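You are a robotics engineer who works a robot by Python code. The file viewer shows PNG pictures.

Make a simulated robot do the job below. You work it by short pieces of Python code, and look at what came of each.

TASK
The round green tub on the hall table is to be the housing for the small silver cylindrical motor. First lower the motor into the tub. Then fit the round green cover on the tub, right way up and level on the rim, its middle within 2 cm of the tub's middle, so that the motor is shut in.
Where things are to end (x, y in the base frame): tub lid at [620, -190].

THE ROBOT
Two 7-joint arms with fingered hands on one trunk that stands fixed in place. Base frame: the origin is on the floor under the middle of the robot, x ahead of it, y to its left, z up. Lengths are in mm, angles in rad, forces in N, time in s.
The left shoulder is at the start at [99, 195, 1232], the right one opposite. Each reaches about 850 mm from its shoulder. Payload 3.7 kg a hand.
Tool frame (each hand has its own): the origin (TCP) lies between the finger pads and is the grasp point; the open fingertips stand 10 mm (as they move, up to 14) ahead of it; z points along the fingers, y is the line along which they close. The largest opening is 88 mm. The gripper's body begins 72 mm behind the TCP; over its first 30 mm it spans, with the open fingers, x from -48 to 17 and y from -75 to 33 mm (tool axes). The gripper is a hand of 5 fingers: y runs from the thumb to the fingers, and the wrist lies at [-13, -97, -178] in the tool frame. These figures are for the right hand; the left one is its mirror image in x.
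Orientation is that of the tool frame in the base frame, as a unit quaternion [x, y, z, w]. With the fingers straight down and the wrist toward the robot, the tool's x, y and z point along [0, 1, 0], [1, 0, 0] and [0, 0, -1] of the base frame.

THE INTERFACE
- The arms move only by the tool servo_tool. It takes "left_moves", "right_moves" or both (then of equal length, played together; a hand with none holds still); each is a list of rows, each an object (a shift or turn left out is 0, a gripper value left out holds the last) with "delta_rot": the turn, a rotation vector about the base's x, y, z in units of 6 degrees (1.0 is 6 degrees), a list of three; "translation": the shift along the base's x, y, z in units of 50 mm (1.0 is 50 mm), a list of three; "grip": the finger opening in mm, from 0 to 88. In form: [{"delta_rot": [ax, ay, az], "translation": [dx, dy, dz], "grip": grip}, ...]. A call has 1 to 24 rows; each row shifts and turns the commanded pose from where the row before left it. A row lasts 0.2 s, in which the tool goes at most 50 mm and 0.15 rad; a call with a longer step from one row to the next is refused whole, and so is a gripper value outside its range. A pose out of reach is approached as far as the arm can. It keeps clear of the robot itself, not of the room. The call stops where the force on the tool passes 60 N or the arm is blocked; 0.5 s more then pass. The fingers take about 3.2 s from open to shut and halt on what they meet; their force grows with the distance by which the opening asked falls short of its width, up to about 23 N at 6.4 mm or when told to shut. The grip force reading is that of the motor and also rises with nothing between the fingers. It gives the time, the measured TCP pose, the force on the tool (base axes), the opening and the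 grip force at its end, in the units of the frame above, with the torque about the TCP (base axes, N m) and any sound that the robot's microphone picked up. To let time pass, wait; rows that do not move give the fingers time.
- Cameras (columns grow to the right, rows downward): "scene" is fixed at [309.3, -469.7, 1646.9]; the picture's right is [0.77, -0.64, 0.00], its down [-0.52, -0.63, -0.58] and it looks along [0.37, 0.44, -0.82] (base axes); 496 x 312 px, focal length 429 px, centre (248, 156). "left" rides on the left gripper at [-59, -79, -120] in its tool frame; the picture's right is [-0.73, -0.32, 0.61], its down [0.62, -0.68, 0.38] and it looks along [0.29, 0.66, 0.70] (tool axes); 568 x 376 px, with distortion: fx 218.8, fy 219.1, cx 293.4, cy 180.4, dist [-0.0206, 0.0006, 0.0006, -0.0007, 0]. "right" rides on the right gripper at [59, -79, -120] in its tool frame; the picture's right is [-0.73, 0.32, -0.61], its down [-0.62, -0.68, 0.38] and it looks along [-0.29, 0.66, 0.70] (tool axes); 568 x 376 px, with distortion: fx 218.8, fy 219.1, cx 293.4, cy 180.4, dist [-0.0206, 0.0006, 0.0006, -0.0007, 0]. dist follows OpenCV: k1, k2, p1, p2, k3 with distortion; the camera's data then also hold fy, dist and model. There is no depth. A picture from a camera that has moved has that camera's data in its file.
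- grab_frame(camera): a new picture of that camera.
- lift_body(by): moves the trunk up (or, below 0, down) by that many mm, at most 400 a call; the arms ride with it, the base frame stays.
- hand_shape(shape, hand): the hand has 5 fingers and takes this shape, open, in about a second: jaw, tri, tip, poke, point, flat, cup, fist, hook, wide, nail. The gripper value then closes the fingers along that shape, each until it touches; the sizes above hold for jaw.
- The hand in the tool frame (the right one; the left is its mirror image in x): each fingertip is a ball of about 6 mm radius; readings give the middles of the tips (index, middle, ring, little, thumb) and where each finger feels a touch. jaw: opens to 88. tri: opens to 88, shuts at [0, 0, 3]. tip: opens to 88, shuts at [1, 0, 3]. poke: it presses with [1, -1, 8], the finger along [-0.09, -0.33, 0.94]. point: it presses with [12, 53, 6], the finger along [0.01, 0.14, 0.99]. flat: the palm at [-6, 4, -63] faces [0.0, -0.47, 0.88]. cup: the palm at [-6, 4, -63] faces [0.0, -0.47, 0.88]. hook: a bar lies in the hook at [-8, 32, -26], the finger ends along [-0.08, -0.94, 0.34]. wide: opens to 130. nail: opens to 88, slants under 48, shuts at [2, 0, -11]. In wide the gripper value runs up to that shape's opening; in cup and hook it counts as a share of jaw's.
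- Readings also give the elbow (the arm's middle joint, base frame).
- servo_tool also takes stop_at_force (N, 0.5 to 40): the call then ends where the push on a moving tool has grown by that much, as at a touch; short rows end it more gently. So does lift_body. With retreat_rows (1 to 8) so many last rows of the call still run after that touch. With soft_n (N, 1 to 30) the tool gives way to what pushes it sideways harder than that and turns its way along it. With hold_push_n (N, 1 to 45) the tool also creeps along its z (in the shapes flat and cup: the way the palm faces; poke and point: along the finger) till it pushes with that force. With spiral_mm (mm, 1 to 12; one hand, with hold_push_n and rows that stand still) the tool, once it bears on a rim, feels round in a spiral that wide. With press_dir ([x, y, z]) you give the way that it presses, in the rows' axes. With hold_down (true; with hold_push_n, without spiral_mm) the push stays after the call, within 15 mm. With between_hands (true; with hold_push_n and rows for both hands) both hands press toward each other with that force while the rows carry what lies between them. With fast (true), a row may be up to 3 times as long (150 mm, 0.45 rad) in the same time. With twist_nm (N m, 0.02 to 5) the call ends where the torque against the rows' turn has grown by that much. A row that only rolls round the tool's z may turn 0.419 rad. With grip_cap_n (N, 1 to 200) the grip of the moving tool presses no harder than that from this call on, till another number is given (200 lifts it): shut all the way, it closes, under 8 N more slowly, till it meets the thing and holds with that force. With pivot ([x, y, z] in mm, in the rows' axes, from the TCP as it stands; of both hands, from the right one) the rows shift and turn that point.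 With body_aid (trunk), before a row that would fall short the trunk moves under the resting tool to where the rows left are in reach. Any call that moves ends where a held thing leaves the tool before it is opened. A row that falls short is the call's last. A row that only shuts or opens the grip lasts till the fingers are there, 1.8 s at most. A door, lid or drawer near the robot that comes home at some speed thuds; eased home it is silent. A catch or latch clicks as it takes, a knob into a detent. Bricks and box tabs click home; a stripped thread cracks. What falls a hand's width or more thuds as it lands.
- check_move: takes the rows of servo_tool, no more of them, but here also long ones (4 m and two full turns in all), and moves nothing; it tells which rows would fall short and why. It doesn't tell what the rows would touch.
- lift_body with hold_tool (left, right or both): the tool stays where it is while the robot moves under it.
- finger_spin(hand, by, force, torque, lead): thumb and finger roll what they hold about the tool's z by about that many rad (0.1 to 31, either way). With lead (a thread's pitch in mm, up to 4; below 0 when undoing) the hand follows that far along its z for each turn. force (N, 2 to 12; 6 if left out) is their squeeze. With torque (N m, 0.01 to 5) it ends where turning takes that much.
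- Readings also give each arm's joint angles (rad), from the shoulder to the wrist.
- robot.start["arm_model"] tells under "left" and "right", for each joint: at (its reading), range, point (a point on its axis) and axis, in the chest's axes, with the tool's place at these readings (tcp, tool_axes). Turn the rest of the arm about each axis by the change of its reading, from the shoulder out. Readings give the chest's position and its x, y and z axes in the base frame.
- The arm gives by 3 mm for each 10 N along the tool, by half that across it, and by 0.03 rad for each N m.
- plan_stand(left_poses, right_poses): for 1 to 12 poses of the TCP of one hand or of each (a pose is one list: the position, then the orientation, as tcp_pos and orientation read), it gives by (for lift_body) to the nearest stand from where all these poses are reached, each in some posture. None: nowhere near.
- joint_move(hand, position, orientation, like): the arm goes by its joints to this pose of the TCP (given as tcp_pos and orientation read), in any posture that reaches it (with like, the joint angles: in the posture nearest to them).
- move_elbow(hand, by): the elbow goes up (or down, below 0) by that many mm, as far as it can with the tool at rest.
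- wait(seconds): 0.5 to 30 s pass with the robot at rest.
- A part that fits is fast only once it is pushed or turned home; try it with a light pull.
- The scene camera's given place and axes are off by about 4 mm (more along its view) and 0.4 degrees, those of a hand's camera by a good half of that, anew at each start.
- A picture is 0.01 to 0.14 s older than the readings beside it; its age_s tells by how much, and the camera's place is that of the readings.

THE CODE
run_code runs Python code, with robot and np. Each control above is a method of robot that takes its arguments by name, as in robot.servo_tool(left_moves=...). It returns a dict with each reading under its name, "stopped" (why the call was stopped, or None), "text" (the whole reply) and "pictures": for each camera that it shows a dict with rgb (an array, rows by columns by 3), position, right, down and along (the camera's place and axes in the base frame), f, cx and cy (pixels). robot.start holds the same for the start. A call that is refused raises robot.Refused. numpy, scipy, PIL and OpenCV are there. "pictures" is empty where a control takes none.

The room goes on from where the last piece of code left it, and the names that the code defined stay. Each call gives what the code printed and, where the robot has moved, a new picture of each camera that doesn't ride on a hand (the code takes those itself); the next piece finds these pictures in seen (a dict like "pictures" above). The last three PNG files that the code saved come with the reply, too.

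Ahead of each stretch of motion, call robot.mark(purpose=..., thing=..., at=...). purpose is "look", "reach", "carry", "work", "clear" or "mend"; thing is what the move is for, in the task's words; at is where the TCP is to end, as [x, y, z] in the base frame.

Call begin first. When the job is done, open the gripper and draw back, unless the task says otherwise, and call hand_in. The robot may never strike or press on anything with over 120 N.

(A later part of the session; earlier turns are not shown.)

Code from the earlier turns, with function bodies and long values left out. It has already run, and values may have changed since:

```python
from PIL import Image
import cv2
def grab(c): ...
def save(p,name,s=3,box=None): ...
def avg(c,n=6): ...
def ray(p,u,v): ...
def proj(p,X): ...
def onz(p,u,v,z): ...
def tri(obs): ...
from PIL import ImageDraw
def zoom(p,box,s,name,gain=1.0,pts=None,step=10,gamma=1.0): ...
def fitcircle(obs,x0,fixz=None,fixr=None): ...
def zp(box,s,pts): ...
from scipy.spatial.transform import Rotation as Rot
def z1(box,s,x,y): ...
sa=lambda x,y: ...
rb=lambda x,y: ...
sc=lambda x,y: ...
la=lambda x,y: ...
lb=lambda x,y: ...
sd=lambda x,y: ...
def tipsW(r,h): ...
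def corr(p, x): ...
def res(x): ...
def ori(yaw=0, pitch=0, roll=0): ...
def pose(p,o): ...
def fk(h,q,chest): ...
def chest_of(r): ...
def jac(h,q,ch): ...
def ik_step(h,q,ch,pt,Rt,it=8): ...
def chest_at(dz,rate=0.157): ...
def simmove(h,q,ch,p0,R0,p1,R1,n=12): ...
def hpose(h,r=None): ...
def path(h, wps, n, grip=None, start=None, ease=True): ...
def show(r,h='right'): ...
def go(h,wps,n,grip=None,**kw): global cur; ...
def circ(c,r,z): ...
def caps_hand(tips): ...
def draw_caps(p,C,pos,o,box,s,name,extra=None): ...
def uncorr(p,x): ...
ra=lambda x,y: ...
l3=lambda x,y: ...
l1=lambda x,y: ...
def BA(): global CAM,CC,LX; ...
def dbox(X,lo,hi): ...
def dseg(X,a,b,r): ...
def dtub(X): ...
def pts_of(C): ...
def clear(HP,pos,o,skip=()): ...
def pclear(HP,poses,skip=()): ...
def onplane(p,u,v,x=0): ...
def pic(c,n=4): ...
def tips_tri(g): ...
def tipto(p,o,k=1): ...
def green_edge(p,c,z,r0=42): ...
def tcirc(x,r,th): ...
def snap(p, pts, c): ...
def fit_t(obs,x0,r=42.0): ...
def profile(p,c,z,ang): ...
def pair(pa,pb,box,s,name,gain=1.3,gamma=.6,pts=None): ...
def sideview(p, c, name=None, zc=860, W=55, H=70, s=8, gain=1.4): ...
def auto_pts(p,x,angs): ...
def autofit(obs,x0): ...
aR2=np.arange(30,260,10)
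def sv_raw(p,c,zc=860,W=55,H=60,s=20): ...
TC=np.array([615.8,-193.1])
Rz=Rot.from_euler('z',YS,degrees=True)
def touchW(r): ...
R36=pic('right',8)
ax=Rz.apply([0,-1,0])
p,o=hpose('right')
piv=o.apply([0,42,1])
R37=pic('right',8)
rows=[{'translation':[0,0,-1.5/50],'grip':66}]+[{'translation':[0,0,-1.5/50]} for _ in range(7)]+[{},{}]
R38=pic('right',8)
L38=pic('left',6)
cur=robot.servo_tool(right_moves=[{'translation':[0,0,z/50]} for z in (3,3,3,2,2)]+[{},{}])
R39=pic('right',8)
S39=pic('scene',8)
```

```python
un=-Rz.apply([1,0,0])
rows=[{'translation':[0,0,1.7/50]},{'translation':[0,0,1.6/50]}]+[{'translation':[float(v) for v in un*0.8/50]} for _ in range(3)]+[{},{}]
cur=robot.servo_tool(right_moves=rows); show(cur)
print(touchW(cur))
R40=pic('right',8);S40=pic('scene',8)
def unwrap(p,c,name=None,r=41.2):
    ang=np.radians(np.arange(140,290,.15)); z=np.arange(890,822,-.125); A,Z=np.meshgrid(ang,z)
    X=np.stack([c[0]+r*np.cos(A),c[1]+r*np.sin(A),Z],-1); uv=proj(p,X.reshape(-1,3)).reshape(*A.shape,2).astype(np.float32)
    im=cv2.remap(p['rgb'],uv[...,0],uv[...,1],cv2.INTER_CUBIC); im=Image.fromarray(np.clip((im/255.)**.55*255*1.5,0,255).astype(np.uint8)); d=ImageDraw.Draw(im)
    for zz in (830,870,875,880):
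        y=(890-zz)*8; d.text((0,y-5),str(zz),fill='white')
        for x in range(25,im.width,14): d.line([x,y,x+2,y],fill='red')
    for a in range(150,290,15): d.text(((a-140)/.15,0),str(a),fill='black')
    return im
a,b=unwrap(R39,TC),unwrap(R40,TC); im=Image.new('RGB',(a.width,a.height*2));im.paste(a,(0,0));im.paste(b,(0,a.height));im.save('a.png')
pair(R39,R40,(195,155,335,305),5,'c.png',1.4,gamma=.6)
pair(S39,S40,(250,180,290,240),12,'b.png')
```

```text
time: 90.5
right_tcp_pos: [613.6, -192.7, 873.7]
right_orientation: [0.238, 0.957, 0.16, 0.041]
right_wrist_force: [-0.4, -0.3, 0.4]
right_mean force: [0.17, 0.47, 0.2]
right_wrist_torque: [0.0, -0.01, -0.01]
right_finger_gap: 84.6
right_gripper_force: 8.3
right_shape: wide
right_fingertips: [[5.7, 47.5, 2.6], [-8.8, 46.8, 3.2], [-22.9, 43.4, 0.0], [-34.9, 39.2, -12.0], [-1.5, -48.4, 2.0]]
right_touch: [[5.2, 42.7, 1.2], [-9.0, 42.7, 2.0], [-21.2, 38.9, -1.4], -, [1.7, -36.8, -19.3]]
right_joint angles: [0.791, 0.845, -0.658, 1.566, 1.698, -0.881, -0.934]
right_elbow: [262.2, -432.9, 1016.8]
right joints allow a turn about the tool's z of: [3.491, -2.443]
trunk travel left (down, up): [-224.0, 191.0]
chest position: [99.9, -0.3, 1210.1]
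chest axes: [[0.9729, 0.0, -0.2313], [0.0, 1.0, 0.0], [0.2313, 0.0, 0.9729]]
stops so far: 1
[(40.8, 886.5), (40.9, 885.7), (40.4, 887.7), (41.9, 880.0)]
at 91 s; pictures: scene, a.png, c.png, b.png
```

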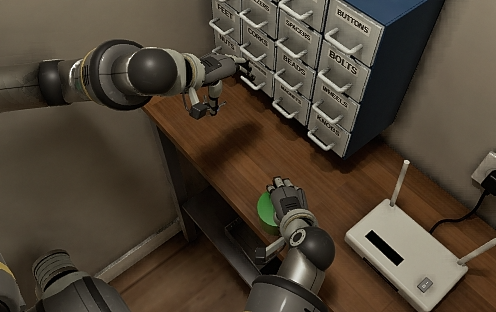

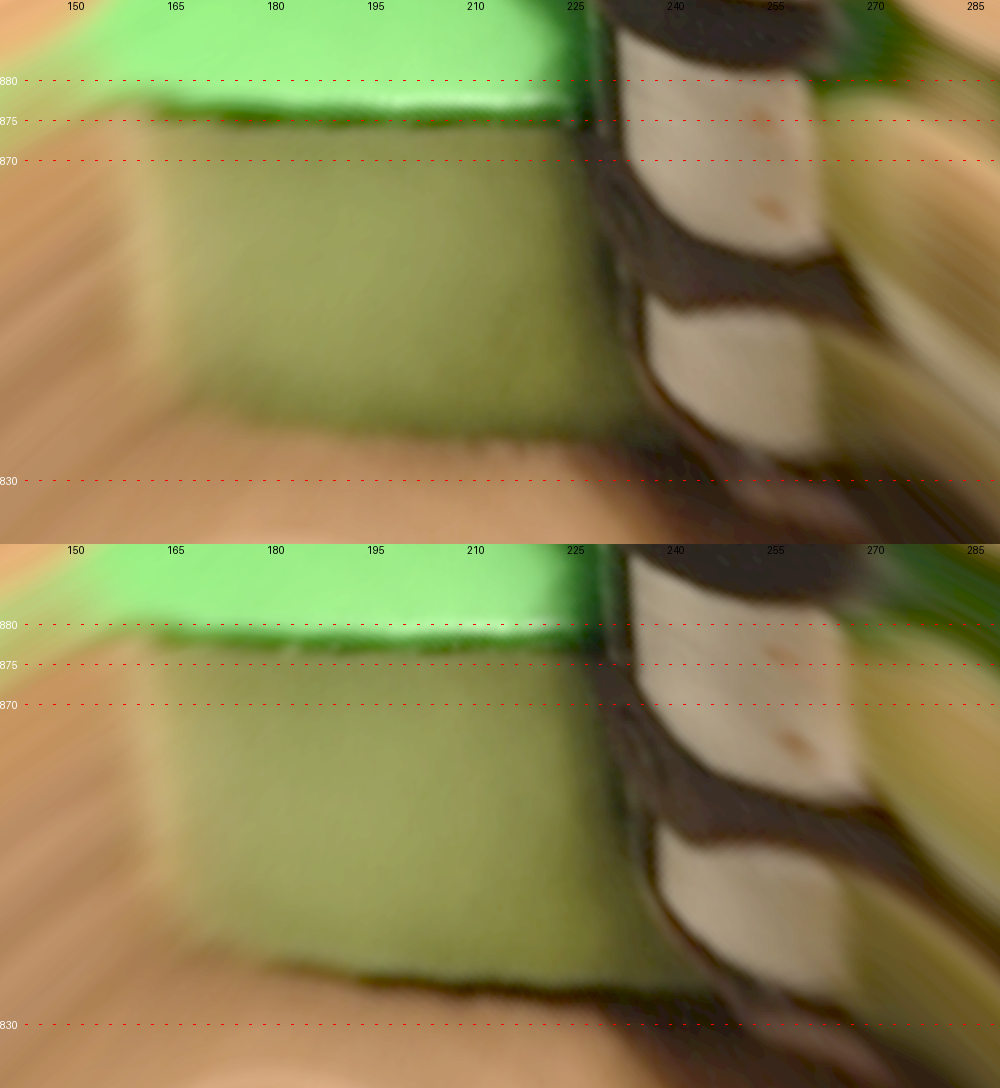

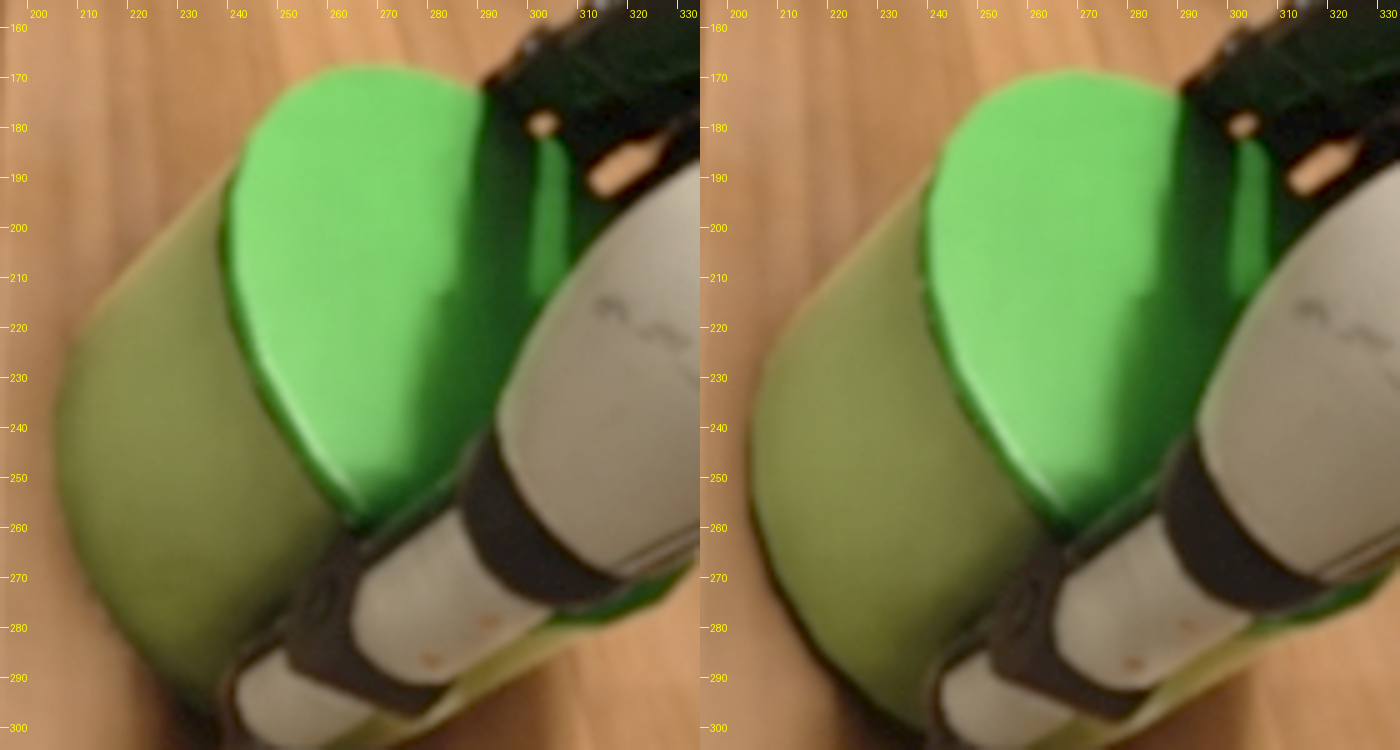

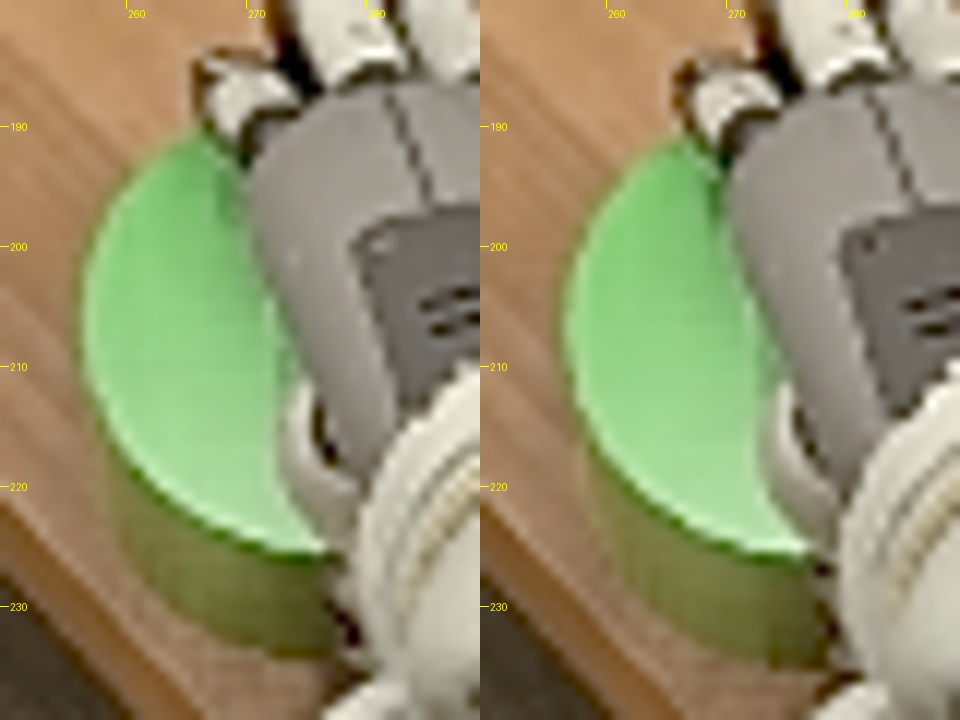

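```python
L40=pic('left',8)
pair(L38,L40,(520,195,568,290),10,'b.png',1.5,.55)
a=sideview(R36,TC,s=6,H=80);b=sideview(R40,TC,s=6,H=80); im=Image.new('RGB',(a.width*2,a.height));im.paste(a,(0,0));im.paste(b,(a.width,0));im.save('a.png')
zoom(R40,(222,170,282,270),12,'c.png',1.6,gamma=.55)
aR3=np.arange(85,226,8)
for nm,p in (('36',R36),('37',R37),('38',R38),('39',R39),('40',R40)): print(nm,autofit([(p,np.r_[aR3,290,298,306])],[615.5,-193,878,2,5]))
```

```text
36 (array([ 617.4, -191. ,  877.7,    4.1,    5.3]), np.float64(0.32))
37 (array([ 615.9, -192.1,  878. ,    1.8,    6.2]), np.float64(0.8))
38 (array([ 618.2, -190.8,  878.4,    6. ,    4.5]), np.float64(0.42))
39 (array([ 618.2, -191.5,  879.9,    7. ,    1.8]), np.float64(0.38))
40 (array([ 616.1, -194.1,  882.9,    4.1,    3. ]), np.float64(0.51))
at 91 s; pictures: b.png, a.png, c.png
```

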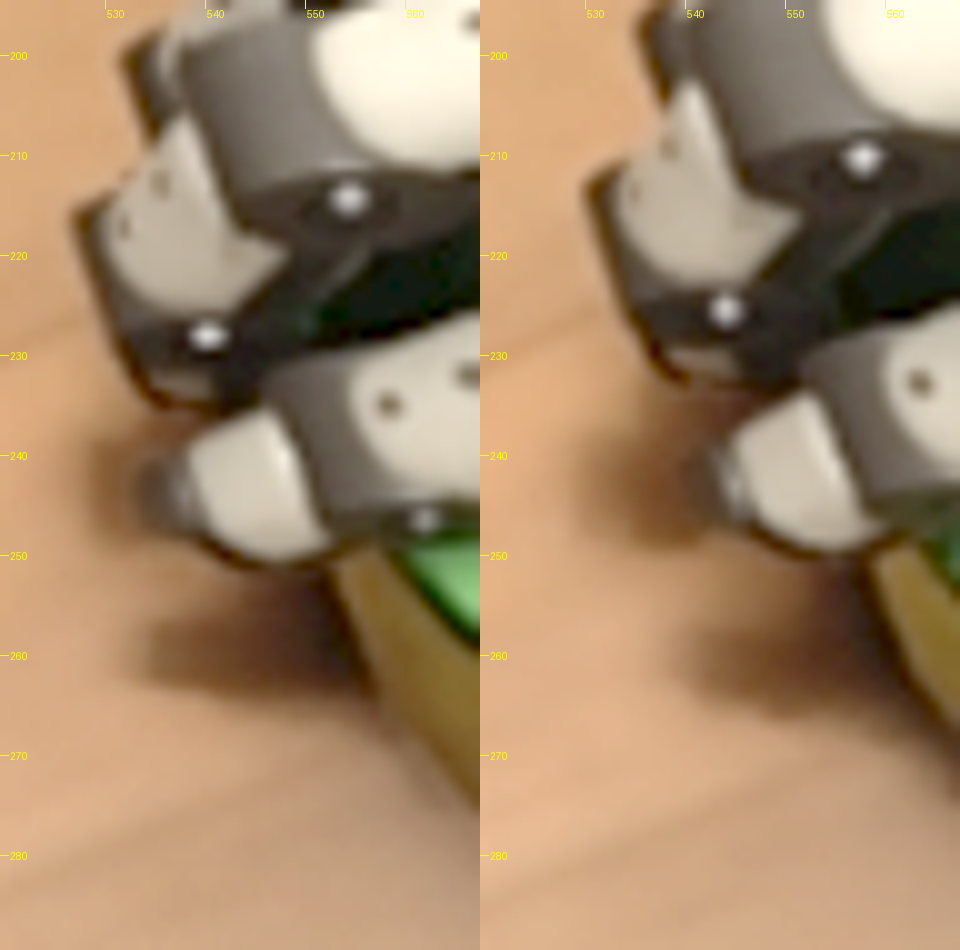

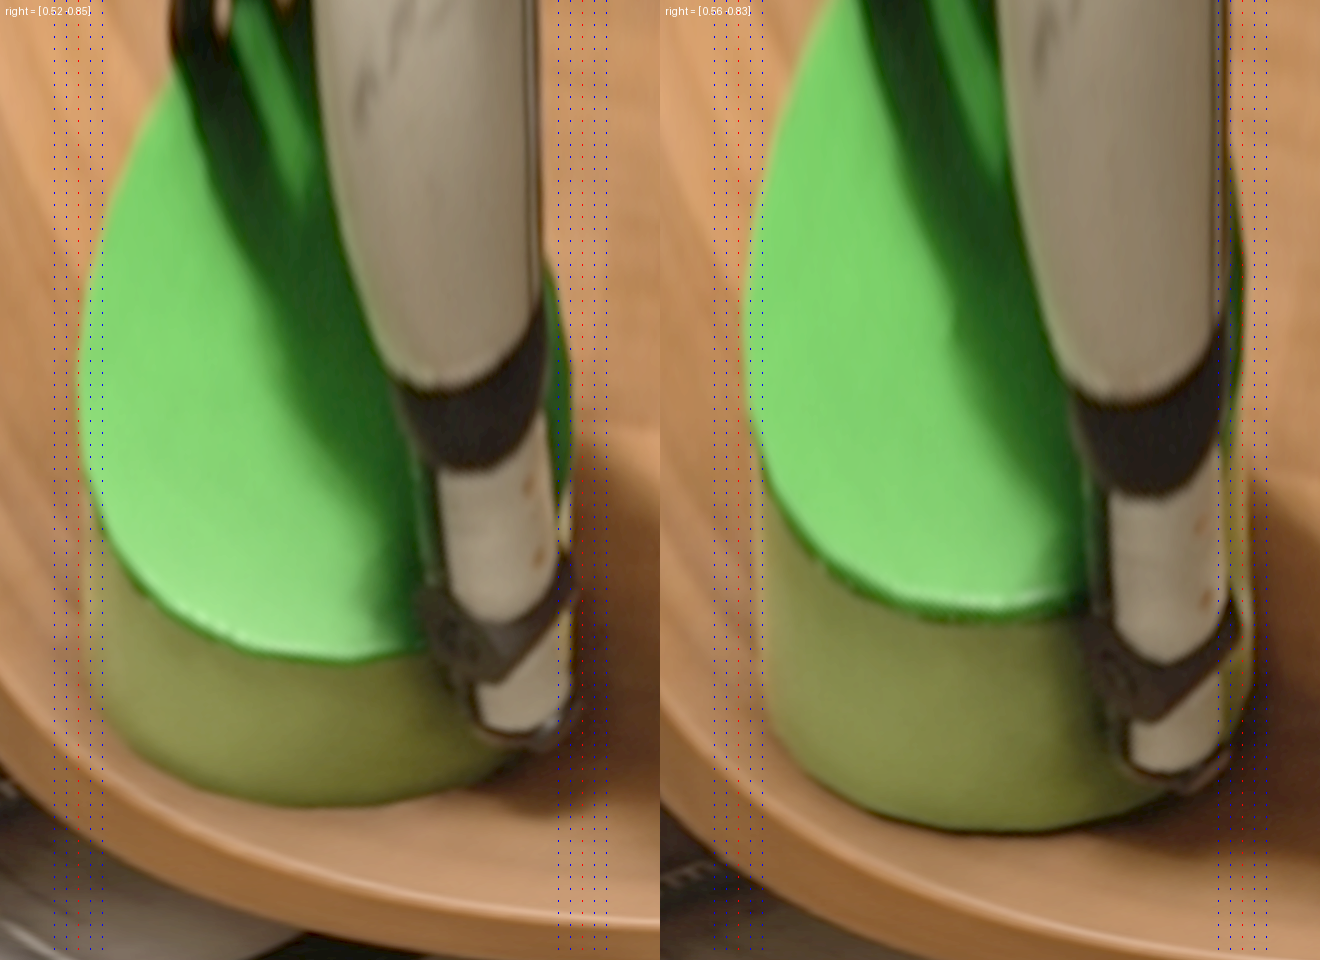

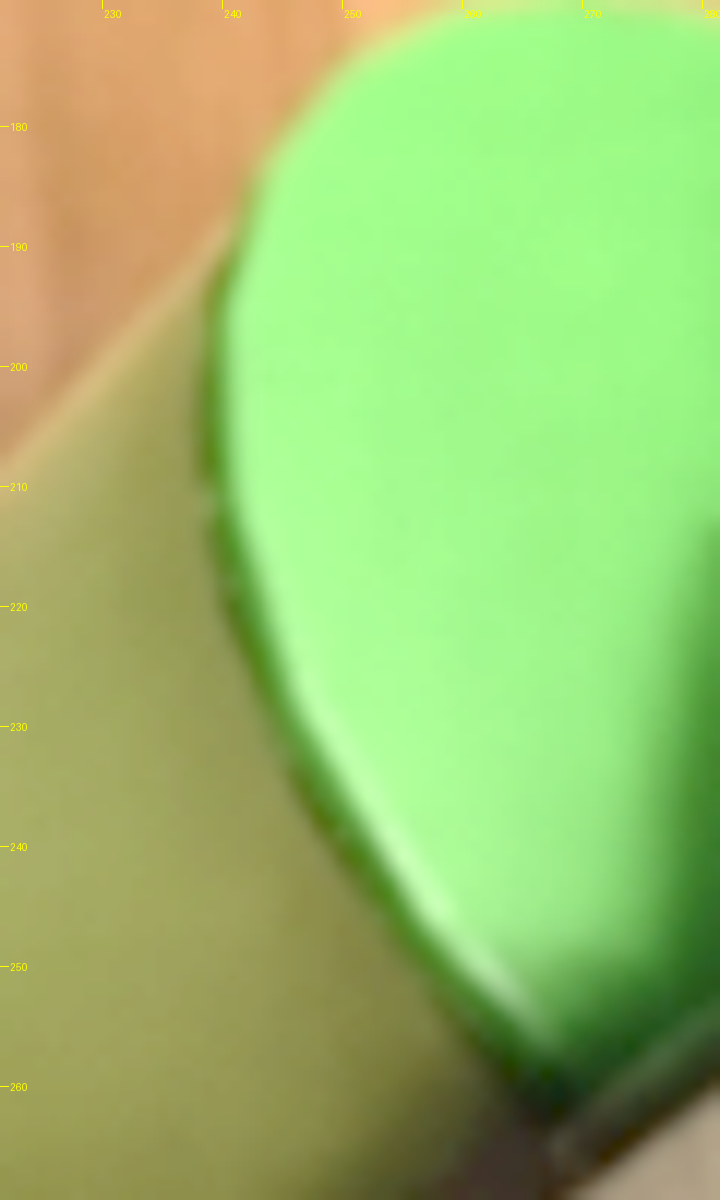

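```python
import inspect
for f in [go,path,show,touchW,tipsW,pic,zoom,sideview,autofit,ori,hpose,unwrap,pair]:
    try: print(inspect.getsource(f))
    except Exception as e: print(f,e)
print(cur['text'])
```

```text
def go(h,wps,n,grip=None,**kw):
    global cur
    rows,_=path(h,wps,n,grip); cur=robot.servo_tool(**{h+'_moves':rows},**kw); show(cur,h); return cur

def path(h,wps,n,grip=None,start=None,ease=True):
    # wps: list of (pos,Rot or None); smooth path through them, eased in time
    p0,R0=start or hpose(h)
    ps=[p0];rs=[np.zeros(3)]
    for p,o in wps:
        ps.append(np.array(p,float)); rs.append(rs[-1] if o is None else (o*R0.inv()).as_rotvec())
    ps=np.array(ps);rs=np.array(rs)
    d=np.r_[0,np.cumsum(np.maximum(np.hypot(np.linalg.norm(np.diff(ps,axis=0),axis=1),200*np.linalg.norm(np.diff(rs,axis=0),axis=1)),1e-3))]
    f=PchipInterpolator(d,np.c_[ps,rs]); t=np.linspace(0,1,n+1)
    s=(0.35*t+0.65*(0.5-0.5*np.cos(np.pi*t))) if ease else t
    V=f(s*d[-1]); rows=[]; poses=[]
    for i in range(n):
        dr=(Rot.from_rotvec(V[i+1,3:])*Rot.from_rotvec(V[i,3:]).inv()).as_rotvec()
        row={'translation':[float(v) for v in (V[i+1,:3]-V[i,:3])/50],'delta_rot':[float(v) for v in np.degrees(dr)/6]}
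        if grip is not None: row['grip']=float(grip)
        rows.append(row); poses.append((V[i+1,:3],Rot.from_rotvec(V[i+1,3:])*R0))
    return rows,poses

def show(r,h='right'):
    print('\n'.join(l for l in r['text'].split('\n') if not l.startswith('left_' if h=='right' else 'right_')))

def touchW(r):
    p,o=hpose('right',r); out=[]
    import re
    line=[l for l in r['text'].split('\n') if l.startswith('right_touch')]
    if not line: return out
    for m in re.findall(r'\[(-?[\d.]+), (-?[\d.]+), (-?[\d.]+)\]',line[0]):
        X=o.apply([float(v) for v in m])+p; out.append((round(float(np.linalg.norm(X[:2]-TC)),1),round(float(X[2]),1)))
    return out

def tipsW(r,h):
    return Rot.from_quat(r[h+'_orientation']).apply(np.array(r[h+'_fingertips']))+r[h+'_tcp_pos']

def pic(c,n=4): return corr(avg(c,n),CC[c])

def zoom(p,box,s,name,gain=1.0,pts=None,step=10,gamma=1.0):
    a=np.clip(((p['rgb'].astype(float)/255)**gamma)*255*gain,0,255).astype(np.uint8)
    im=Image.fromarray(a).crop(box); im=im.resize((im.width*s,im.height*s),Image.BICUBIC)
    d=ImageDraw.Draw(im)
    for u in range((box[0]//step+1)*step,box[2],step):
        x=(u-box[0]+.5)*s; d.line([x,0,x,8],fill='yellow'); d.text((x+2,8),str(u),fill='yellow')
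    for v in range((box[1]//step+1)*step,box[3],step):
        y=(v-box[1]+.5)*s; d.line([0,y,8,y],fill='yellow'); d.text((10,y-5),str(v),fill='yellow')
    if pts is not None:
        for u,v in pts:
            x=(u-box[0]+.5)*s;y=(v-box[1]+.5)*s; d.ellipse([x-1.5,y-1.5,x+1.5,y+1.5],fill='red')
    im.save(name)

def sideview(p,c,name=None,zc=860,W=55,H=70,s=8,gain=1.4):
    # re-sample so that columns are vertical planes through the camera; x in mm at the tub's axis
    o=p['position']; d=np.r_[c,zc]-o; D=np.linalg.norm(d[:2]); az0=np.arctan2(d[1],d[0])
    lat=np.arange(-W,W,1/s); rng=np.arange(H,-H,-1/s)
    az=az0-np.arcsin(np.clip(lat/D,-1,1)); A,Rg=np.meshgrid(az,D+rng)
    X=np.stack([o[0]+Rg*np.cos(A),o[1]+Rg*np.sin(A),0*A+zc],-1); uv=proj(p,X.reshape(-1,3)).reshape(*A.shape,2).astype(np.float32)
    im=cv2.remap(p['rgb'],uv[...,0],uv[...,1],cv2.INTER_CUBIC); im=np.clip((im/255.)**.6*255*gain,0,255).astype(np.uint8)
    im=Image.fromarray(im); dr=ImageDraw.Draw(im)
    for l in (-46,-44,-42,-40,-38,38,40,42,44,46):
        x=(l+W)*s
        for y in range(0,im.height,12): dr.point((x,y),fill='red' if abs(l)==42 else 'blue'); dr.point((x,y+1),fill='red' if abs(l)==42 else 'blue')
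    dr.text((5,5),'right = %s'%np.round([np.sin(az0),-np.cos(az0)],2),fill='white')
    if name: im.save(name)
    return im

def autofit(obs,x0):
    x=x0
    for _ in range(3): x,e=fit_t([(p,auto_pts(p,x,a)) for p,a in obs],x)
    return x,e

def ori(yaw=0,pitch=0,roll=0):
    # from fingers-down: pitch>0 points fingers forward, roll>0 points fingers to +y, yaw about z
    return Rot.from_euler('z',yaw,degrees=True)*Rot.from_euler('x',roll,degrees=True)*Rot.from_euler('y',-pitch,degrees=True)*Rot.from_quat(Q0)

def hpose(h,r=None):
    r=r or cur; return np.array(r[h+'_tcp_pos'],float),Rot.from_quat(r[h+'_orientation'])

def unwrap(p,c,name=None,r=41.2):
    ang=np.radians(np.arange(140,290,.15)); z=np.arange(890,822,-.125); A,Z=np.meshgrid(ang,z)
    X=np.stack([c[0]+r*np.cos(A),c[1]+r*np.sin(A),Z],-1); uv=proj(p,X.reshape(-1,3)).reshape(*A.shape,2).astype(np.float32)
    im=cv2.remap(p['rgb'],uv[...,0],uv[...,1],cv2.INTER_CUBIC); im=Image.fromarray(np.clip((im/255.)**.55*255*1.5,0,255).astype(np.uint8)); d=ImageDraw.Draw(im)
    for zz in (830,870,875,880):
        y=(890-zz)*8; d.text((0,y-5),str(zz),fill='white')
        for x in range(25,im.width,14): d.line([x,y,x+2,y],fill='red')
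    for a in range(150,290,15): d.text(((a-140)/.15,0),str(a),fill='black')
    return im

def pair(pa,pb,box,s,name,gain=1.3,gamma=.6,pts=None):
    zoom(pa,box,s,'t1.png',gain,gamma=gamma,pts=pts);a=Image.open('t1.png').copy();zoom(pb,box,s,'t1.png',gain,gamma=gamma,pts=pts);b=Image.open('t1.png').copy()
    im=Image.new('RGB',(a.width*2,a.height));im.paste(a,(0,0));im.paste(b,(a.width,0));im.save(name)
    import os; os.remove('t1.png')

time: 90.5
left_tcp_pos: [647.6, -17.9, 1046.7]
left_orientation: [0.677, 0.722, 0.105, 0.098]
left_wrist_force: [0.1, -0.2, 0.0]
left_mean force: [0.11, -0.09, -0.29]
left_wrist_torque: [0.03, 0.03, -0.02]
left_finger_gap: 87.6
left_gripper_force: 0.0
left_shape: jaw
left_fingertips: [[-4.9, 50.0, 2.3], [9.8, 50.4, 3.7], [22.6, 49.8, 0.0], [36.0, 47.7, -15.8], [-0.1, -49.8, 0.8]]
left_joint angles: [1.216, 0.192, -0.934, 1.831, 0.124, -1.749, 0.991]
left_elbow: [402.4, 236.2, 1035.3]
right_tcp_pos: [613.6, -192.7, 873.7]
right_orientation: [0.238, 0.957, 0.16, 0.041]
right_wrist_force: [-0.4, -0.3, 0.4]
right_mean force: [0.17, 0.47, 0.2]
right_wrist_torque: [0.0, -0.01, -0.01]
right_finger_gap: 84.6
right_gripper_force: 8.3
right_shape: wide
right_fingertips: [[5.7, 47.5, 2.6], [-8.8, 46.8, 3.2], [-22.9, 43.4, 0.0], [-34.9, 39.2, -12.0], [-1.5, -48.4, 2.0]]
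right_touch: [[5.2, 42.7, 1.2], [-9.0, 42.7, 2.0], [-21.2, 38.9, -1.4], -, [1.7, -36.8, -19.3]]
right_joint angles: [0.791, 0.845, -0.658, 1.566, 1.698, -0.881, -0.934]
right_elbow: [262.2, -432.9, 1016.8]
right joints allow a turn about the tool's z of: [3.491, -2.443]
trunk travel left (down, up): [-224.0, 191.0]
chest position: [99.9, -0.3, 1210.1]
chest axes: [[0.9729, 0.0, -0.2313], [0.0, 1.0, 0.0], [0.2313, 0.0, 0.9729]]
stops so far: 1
at 91 s; pictures: none, as the robot has not moved
```

```python
ps=pic('scene',6); pr=pic('right',6); pl=pic('left',6)
c=np.array([616,-194,870.])
for nm,p in (('s',ps),('r',pr),('l',pl)):
    print(nm,proj(p,c[None]),p['position'])
u,v=proj(ps,c[None])[0]; zoom(ps,(int(u)-45,int(v)-35,int(u)+45,int(v)+35),10,'a.png',1.2,gamma=.7)
u,v=proj(pr,c[None])[0]; zoom(pr,(max(0,int(u)-120),max(0,int(v)-90),int(u)+120,min(376,int(v)+100)),4,'b.png',1.3,gamma=.6)
u,v=proj(pl,c[None])[0]; zoom(pl,(max(0,int(u)-70),max(0,int(v)-60),min(568,int(u)+70),min(376,int(v)+60)),7,'c.png',1.3,gamma=.6)
```

```text
s [[276.98277569 210.1023905 ]] [ 308.98761331 -469.76500534 1643.46900704]
r [[282.20589229 226.91777221]] [ 508.22550526 -266.74649172  963.66432344]
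l [[640.13034819 239.15872547]] [ 540.78686051  -84.33347224 1139.97940168]
Traceback (most recent call last):
  File "code80", line 8, in <module>
    u,v=proj(pl,c[None])[0]; zoom(pl,(max(0,int(u)-70),max(0,int(v)-60),min(568,int(u)+70),min(376,int(v)+60)),7,'c.png',1.3,gamma=.6)
                             ~~~~^^^^^^^^^^^^^^^^^^^^^^^^^^^^^^^^^^^^^^^^^^^^^^^^^^^^^^^^^^^^^^^^^^^^^^^^^^^^^^^^^^^^^^^^^^^^^^^^^^^^^
  File "code2", line 30, in zoom
    im=Image.fromarray(a).crop(box); im=im.resize((im.width*s,im.height*s),Image.BICUBIC)
ValueError: Coordinate 'right' is less than 'left'
at 91 s; pictures: a.png, b.png
```

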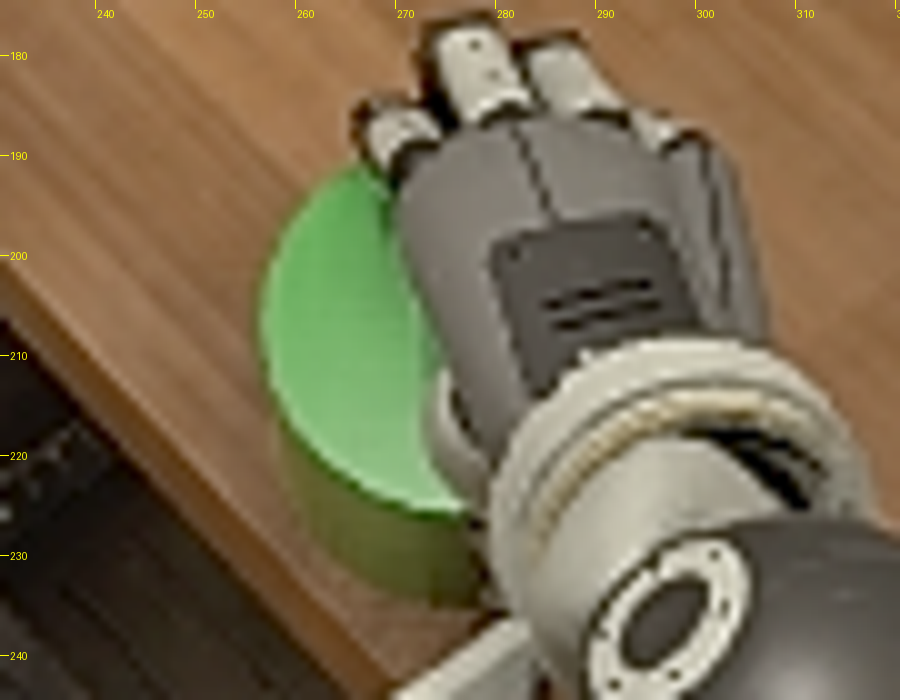

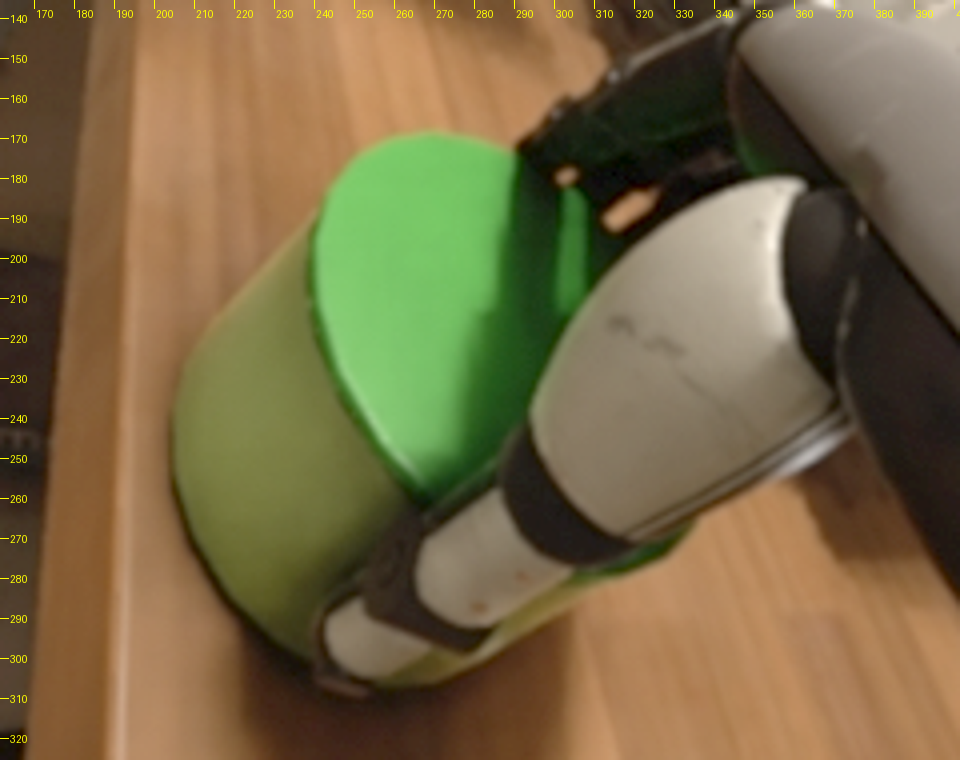

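```python
p,o=hpose('right')
piv=p+o.apply([1.7,-36.8,-19.3]); print(piv,ax)
dR=Rot.from_rotvec(-np.array(ax)*np.radians(5))
p1=piv+dR.apply(p-piv)+[0,0,-6]; o1=dR*o
print(p1, p1+o1.apply([-2,42.7,1.5]))
robot.mark(purpose='work',thing='round green cover',at=[float(v) for v in p1])
go('right',[(p1,o1)],8,stop_at_force=14)
print(touchW(cur))
pr2=pic('right',6); ps2=pic('scene',6)
pair(pr,pr2,(180,140,380,330),4,'b.png')
pair(ps,ps2,(240,175,320,245),9,'a.png')
```

```text
[ 592.82879711 -228.1836089   879.95225001] [ 0.88294759 -0.46947156  0.        ]
[ 613.27078419 -193.31916488  864.14328944] [ 634.60314221 -157.3271285   873.03394853]
time: 92.4
right_tcp_pos: [614.2, -193.7, 867.0]
right_orientation: [0.24, 0.962, 0.123, 0.031]
right_wrist_force: [-1.0, -0.3, 9.0]
right_wrist_torque: [0.09, -0.02, 0.03]
right_finger_gap: 85.1
right_gripper_force: 8.1
right_shape: wide
right_fingertips: [[5.6, 48.9, 1.8], [-8.8, 46.8, 3.2], [-22.9, 43.4, 0.0], [-34.9, 39.2, -12.0], [-0.7, -49.0, 1.9]]
right_touch: [[4.7, 44.1, -2.1], [-9.0, 44.6, 1.7], [-21.5, 39.4, -1.8], -, [2.0, -35.5, -21.0]]
right_joint angles: [0.834, 0.838, -0.705, 1.557, 1.621, -0.916, -0.859]
right_elbow: [273.4, -428.6, 1023.2]
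right joints allow a turn about the tool's z of: [2.443, -2.443]
trunk travel left (down, up): [-224.0, 191.0]
chest position: [98.2, 0.0, 1208.8]
chest axes: [[0.9732, 0.0, -0.2301], [0.0, 1.0, -0.0001], [0.2301, 0.0001, 0.9732]]
stops so far: 1
[(41.3, 880.1), (43.0, 876.6), (41.7, 878.7), (41.0, 878.4)]
at 92 s; pictures: scene, b.png, a.png
```

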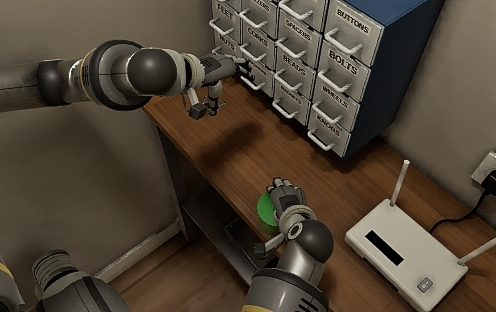

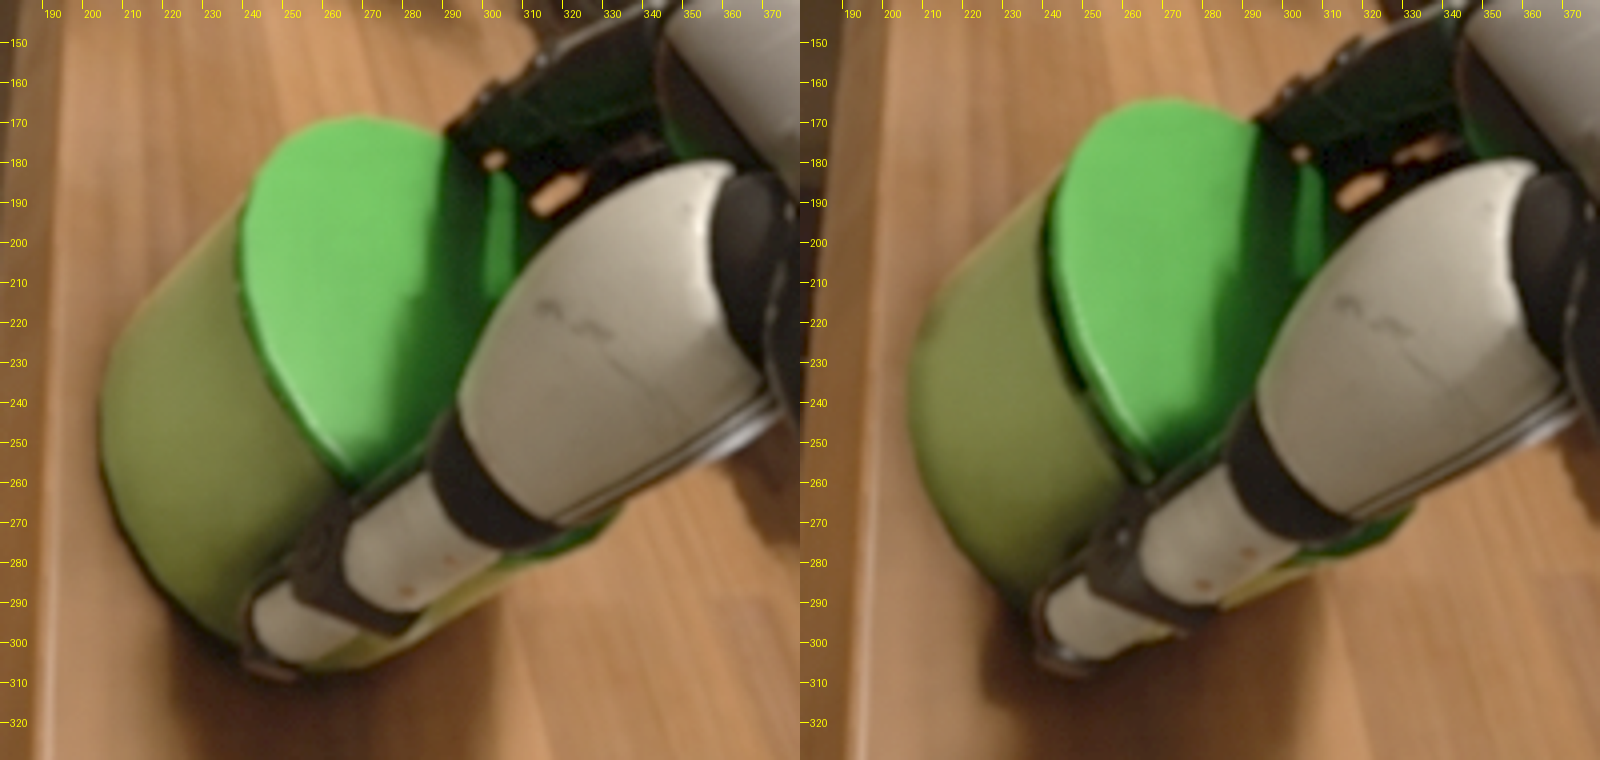

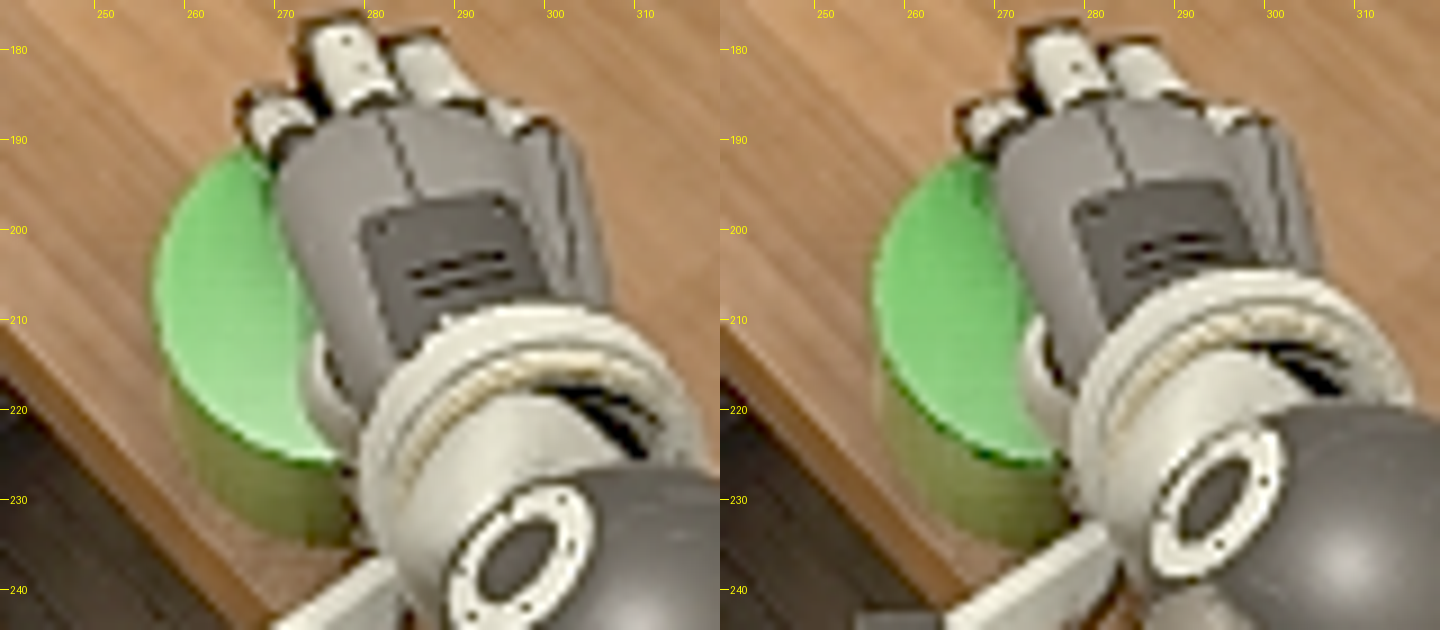

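```python
print(aR2,aR3)
x,e=autofit([(pr2,aR3)],[616,-194,879,0,0]); print(x,e)
a=unwrap(pr,(616,-194)); b=unwrap(pr2,(616,-194))
im=Image.new('RGB',(a.width,a.height*2)); im.paste(a,(0,0)); im.paste(b,(0,a.height)); im.save('a.png')
pr2=pic('right',16)
zoom(pr2,(225,165,295,275),12,'b.png',1.6,gamma=.5)
```

```text
[ 30  40  50  60  70  80  90 100 110 120 130 140 150 160 170 180 190 200
 210 220 230 240 250] [ 85  93 101 109 117 125 133 141 149 157 165 173 181 189 197 205 213 221]
[ 622.9 -184.5  869.6    1.8    4. ] 0.64
at 92 s; pictures: a.png, b.png
```

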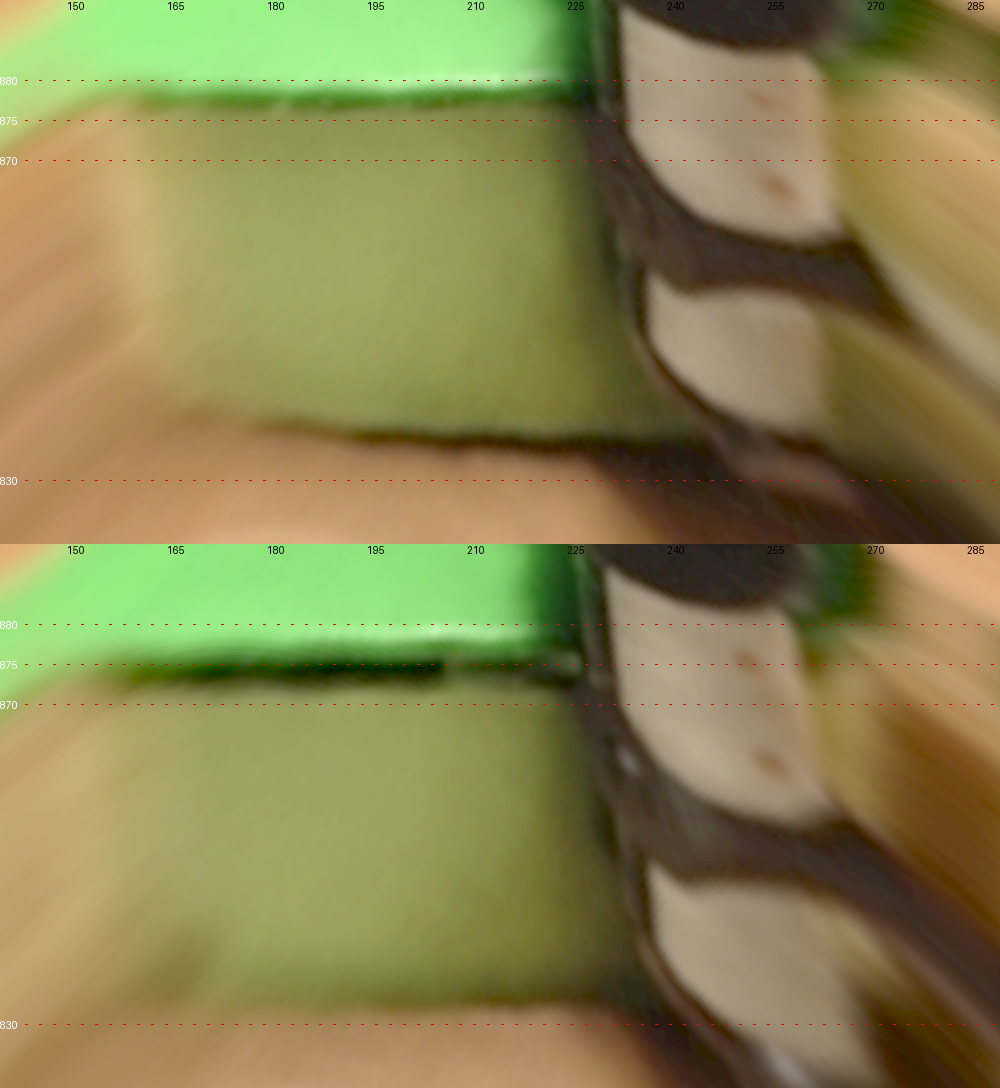

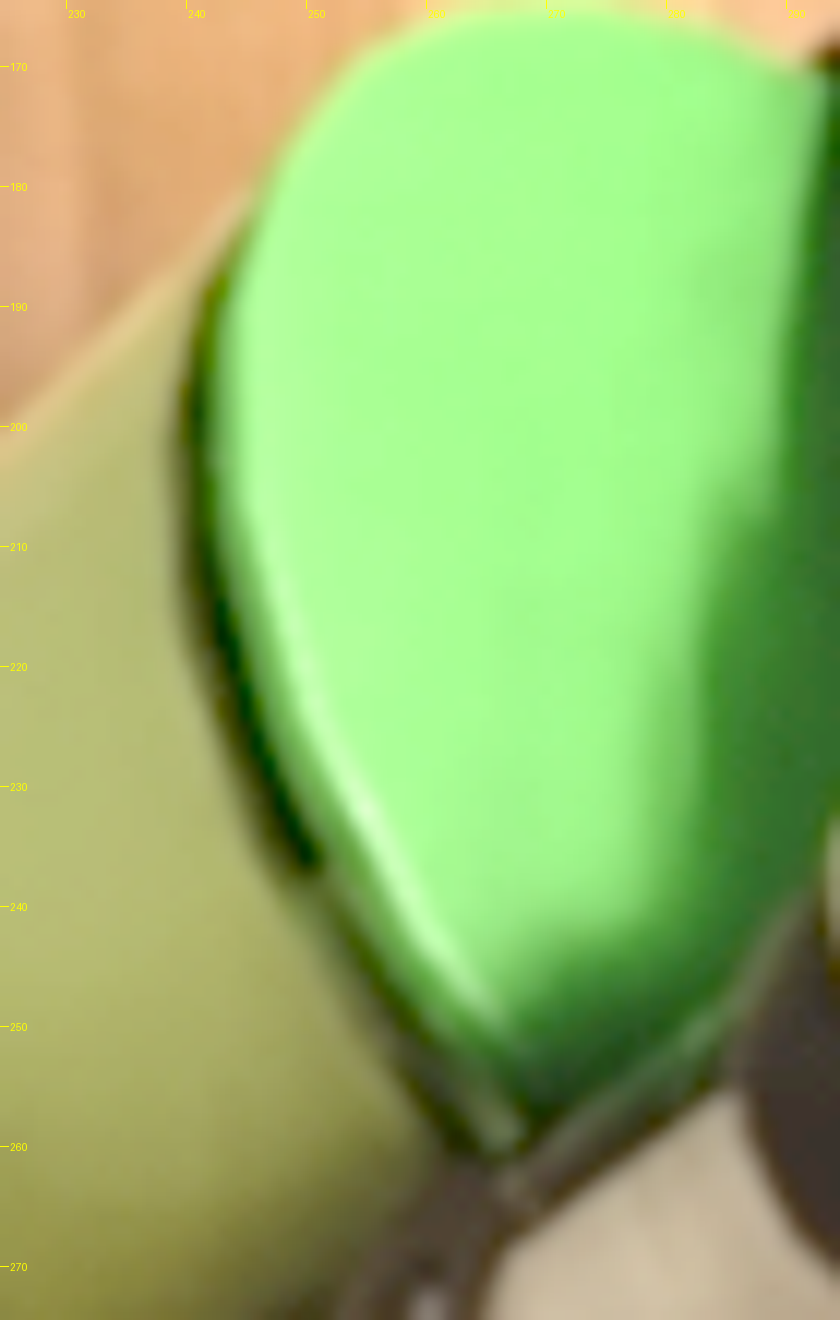

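```python
G=dict(globals())
names=[k for k,v in G.items() if isinstance(v,dict) and 'rgb' in v]
import os
def tile(items,name,ncol=3,size=500,gain=1.4,gamma=.6):
    ims=[]
    for nm,X,w in items:
        p=globals()[nm]; X=np.array(X,float)
        # virtual upright pinhole view towards X, half-width w mm
        o=p['position']; d=X-o; D=np.linalg.norm(d); d/=D
        r=np.cross(d,[0,0,1.]); r/=np.linalg.norm(r); dn=np.cross(d,r)
        g=np.linspace(-w,w,size); A,B=np.meshgrid(g,g)
        P=X+A[...,None]*r+B[...,None]*dn
        uv=proj(p,P.reshape(-1,3)).reshape(size,size,2).astype(np.float32)
        im=cv2.remap(p['rgb'],uv[...,0],uv[...,1],cv2.INTER_CUBIC)
        im=Image.fromarray(np.clip((im/255.)**gamma*255*gain,0,255).astype(np.uint8))
        ImageDraw.Draw(im).text((5,5),'%s el %.0f az %.0f'%(nm,np.degrees(np.arcsin(-d[2])),np.degrees(np.arctan2(-d[1],-d[0]))%360),fill='white'); ims.append(im)
    nr=-(-len(ims)//ncol); out=Image.new('RGB',(size*ncol,size*nr))
    for i,im in enumerate(ims): out.paste(im,((i%ncol)*size,(i//ncol)*size))
    out.save(name)
T0=(619.3,-189.2,860)
tile([('R7',T0,60),('R8',T0,60),('R10',T0,60),('R11',T0,60),('R12',T0,60),('S12',T0,60)],'a.png')
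tile([('R5',(799,-284,845),45),('R6',(799,-284,845),45),('R4c',(799,-284,845),45),('S13',T0,60),('S16',T0,60),('R14',T0,60)],'b.png')
out=Image.new('RGB',(568*3,376*3))
for i,nm in enumerate(['R11','R12','R13','R14','R15','R16','R17','R18','R19']):
    out.paste(Image.fromarray(np.clip((globals()[nm]['rgb']/255.)**.7*255*1.2,0,255).astype(np.uint8)),((i%3)*568,(i//3)*376))
out.save('c.png')
```

```text
at 92 s; pictures: a.png, b.png, c.png
```

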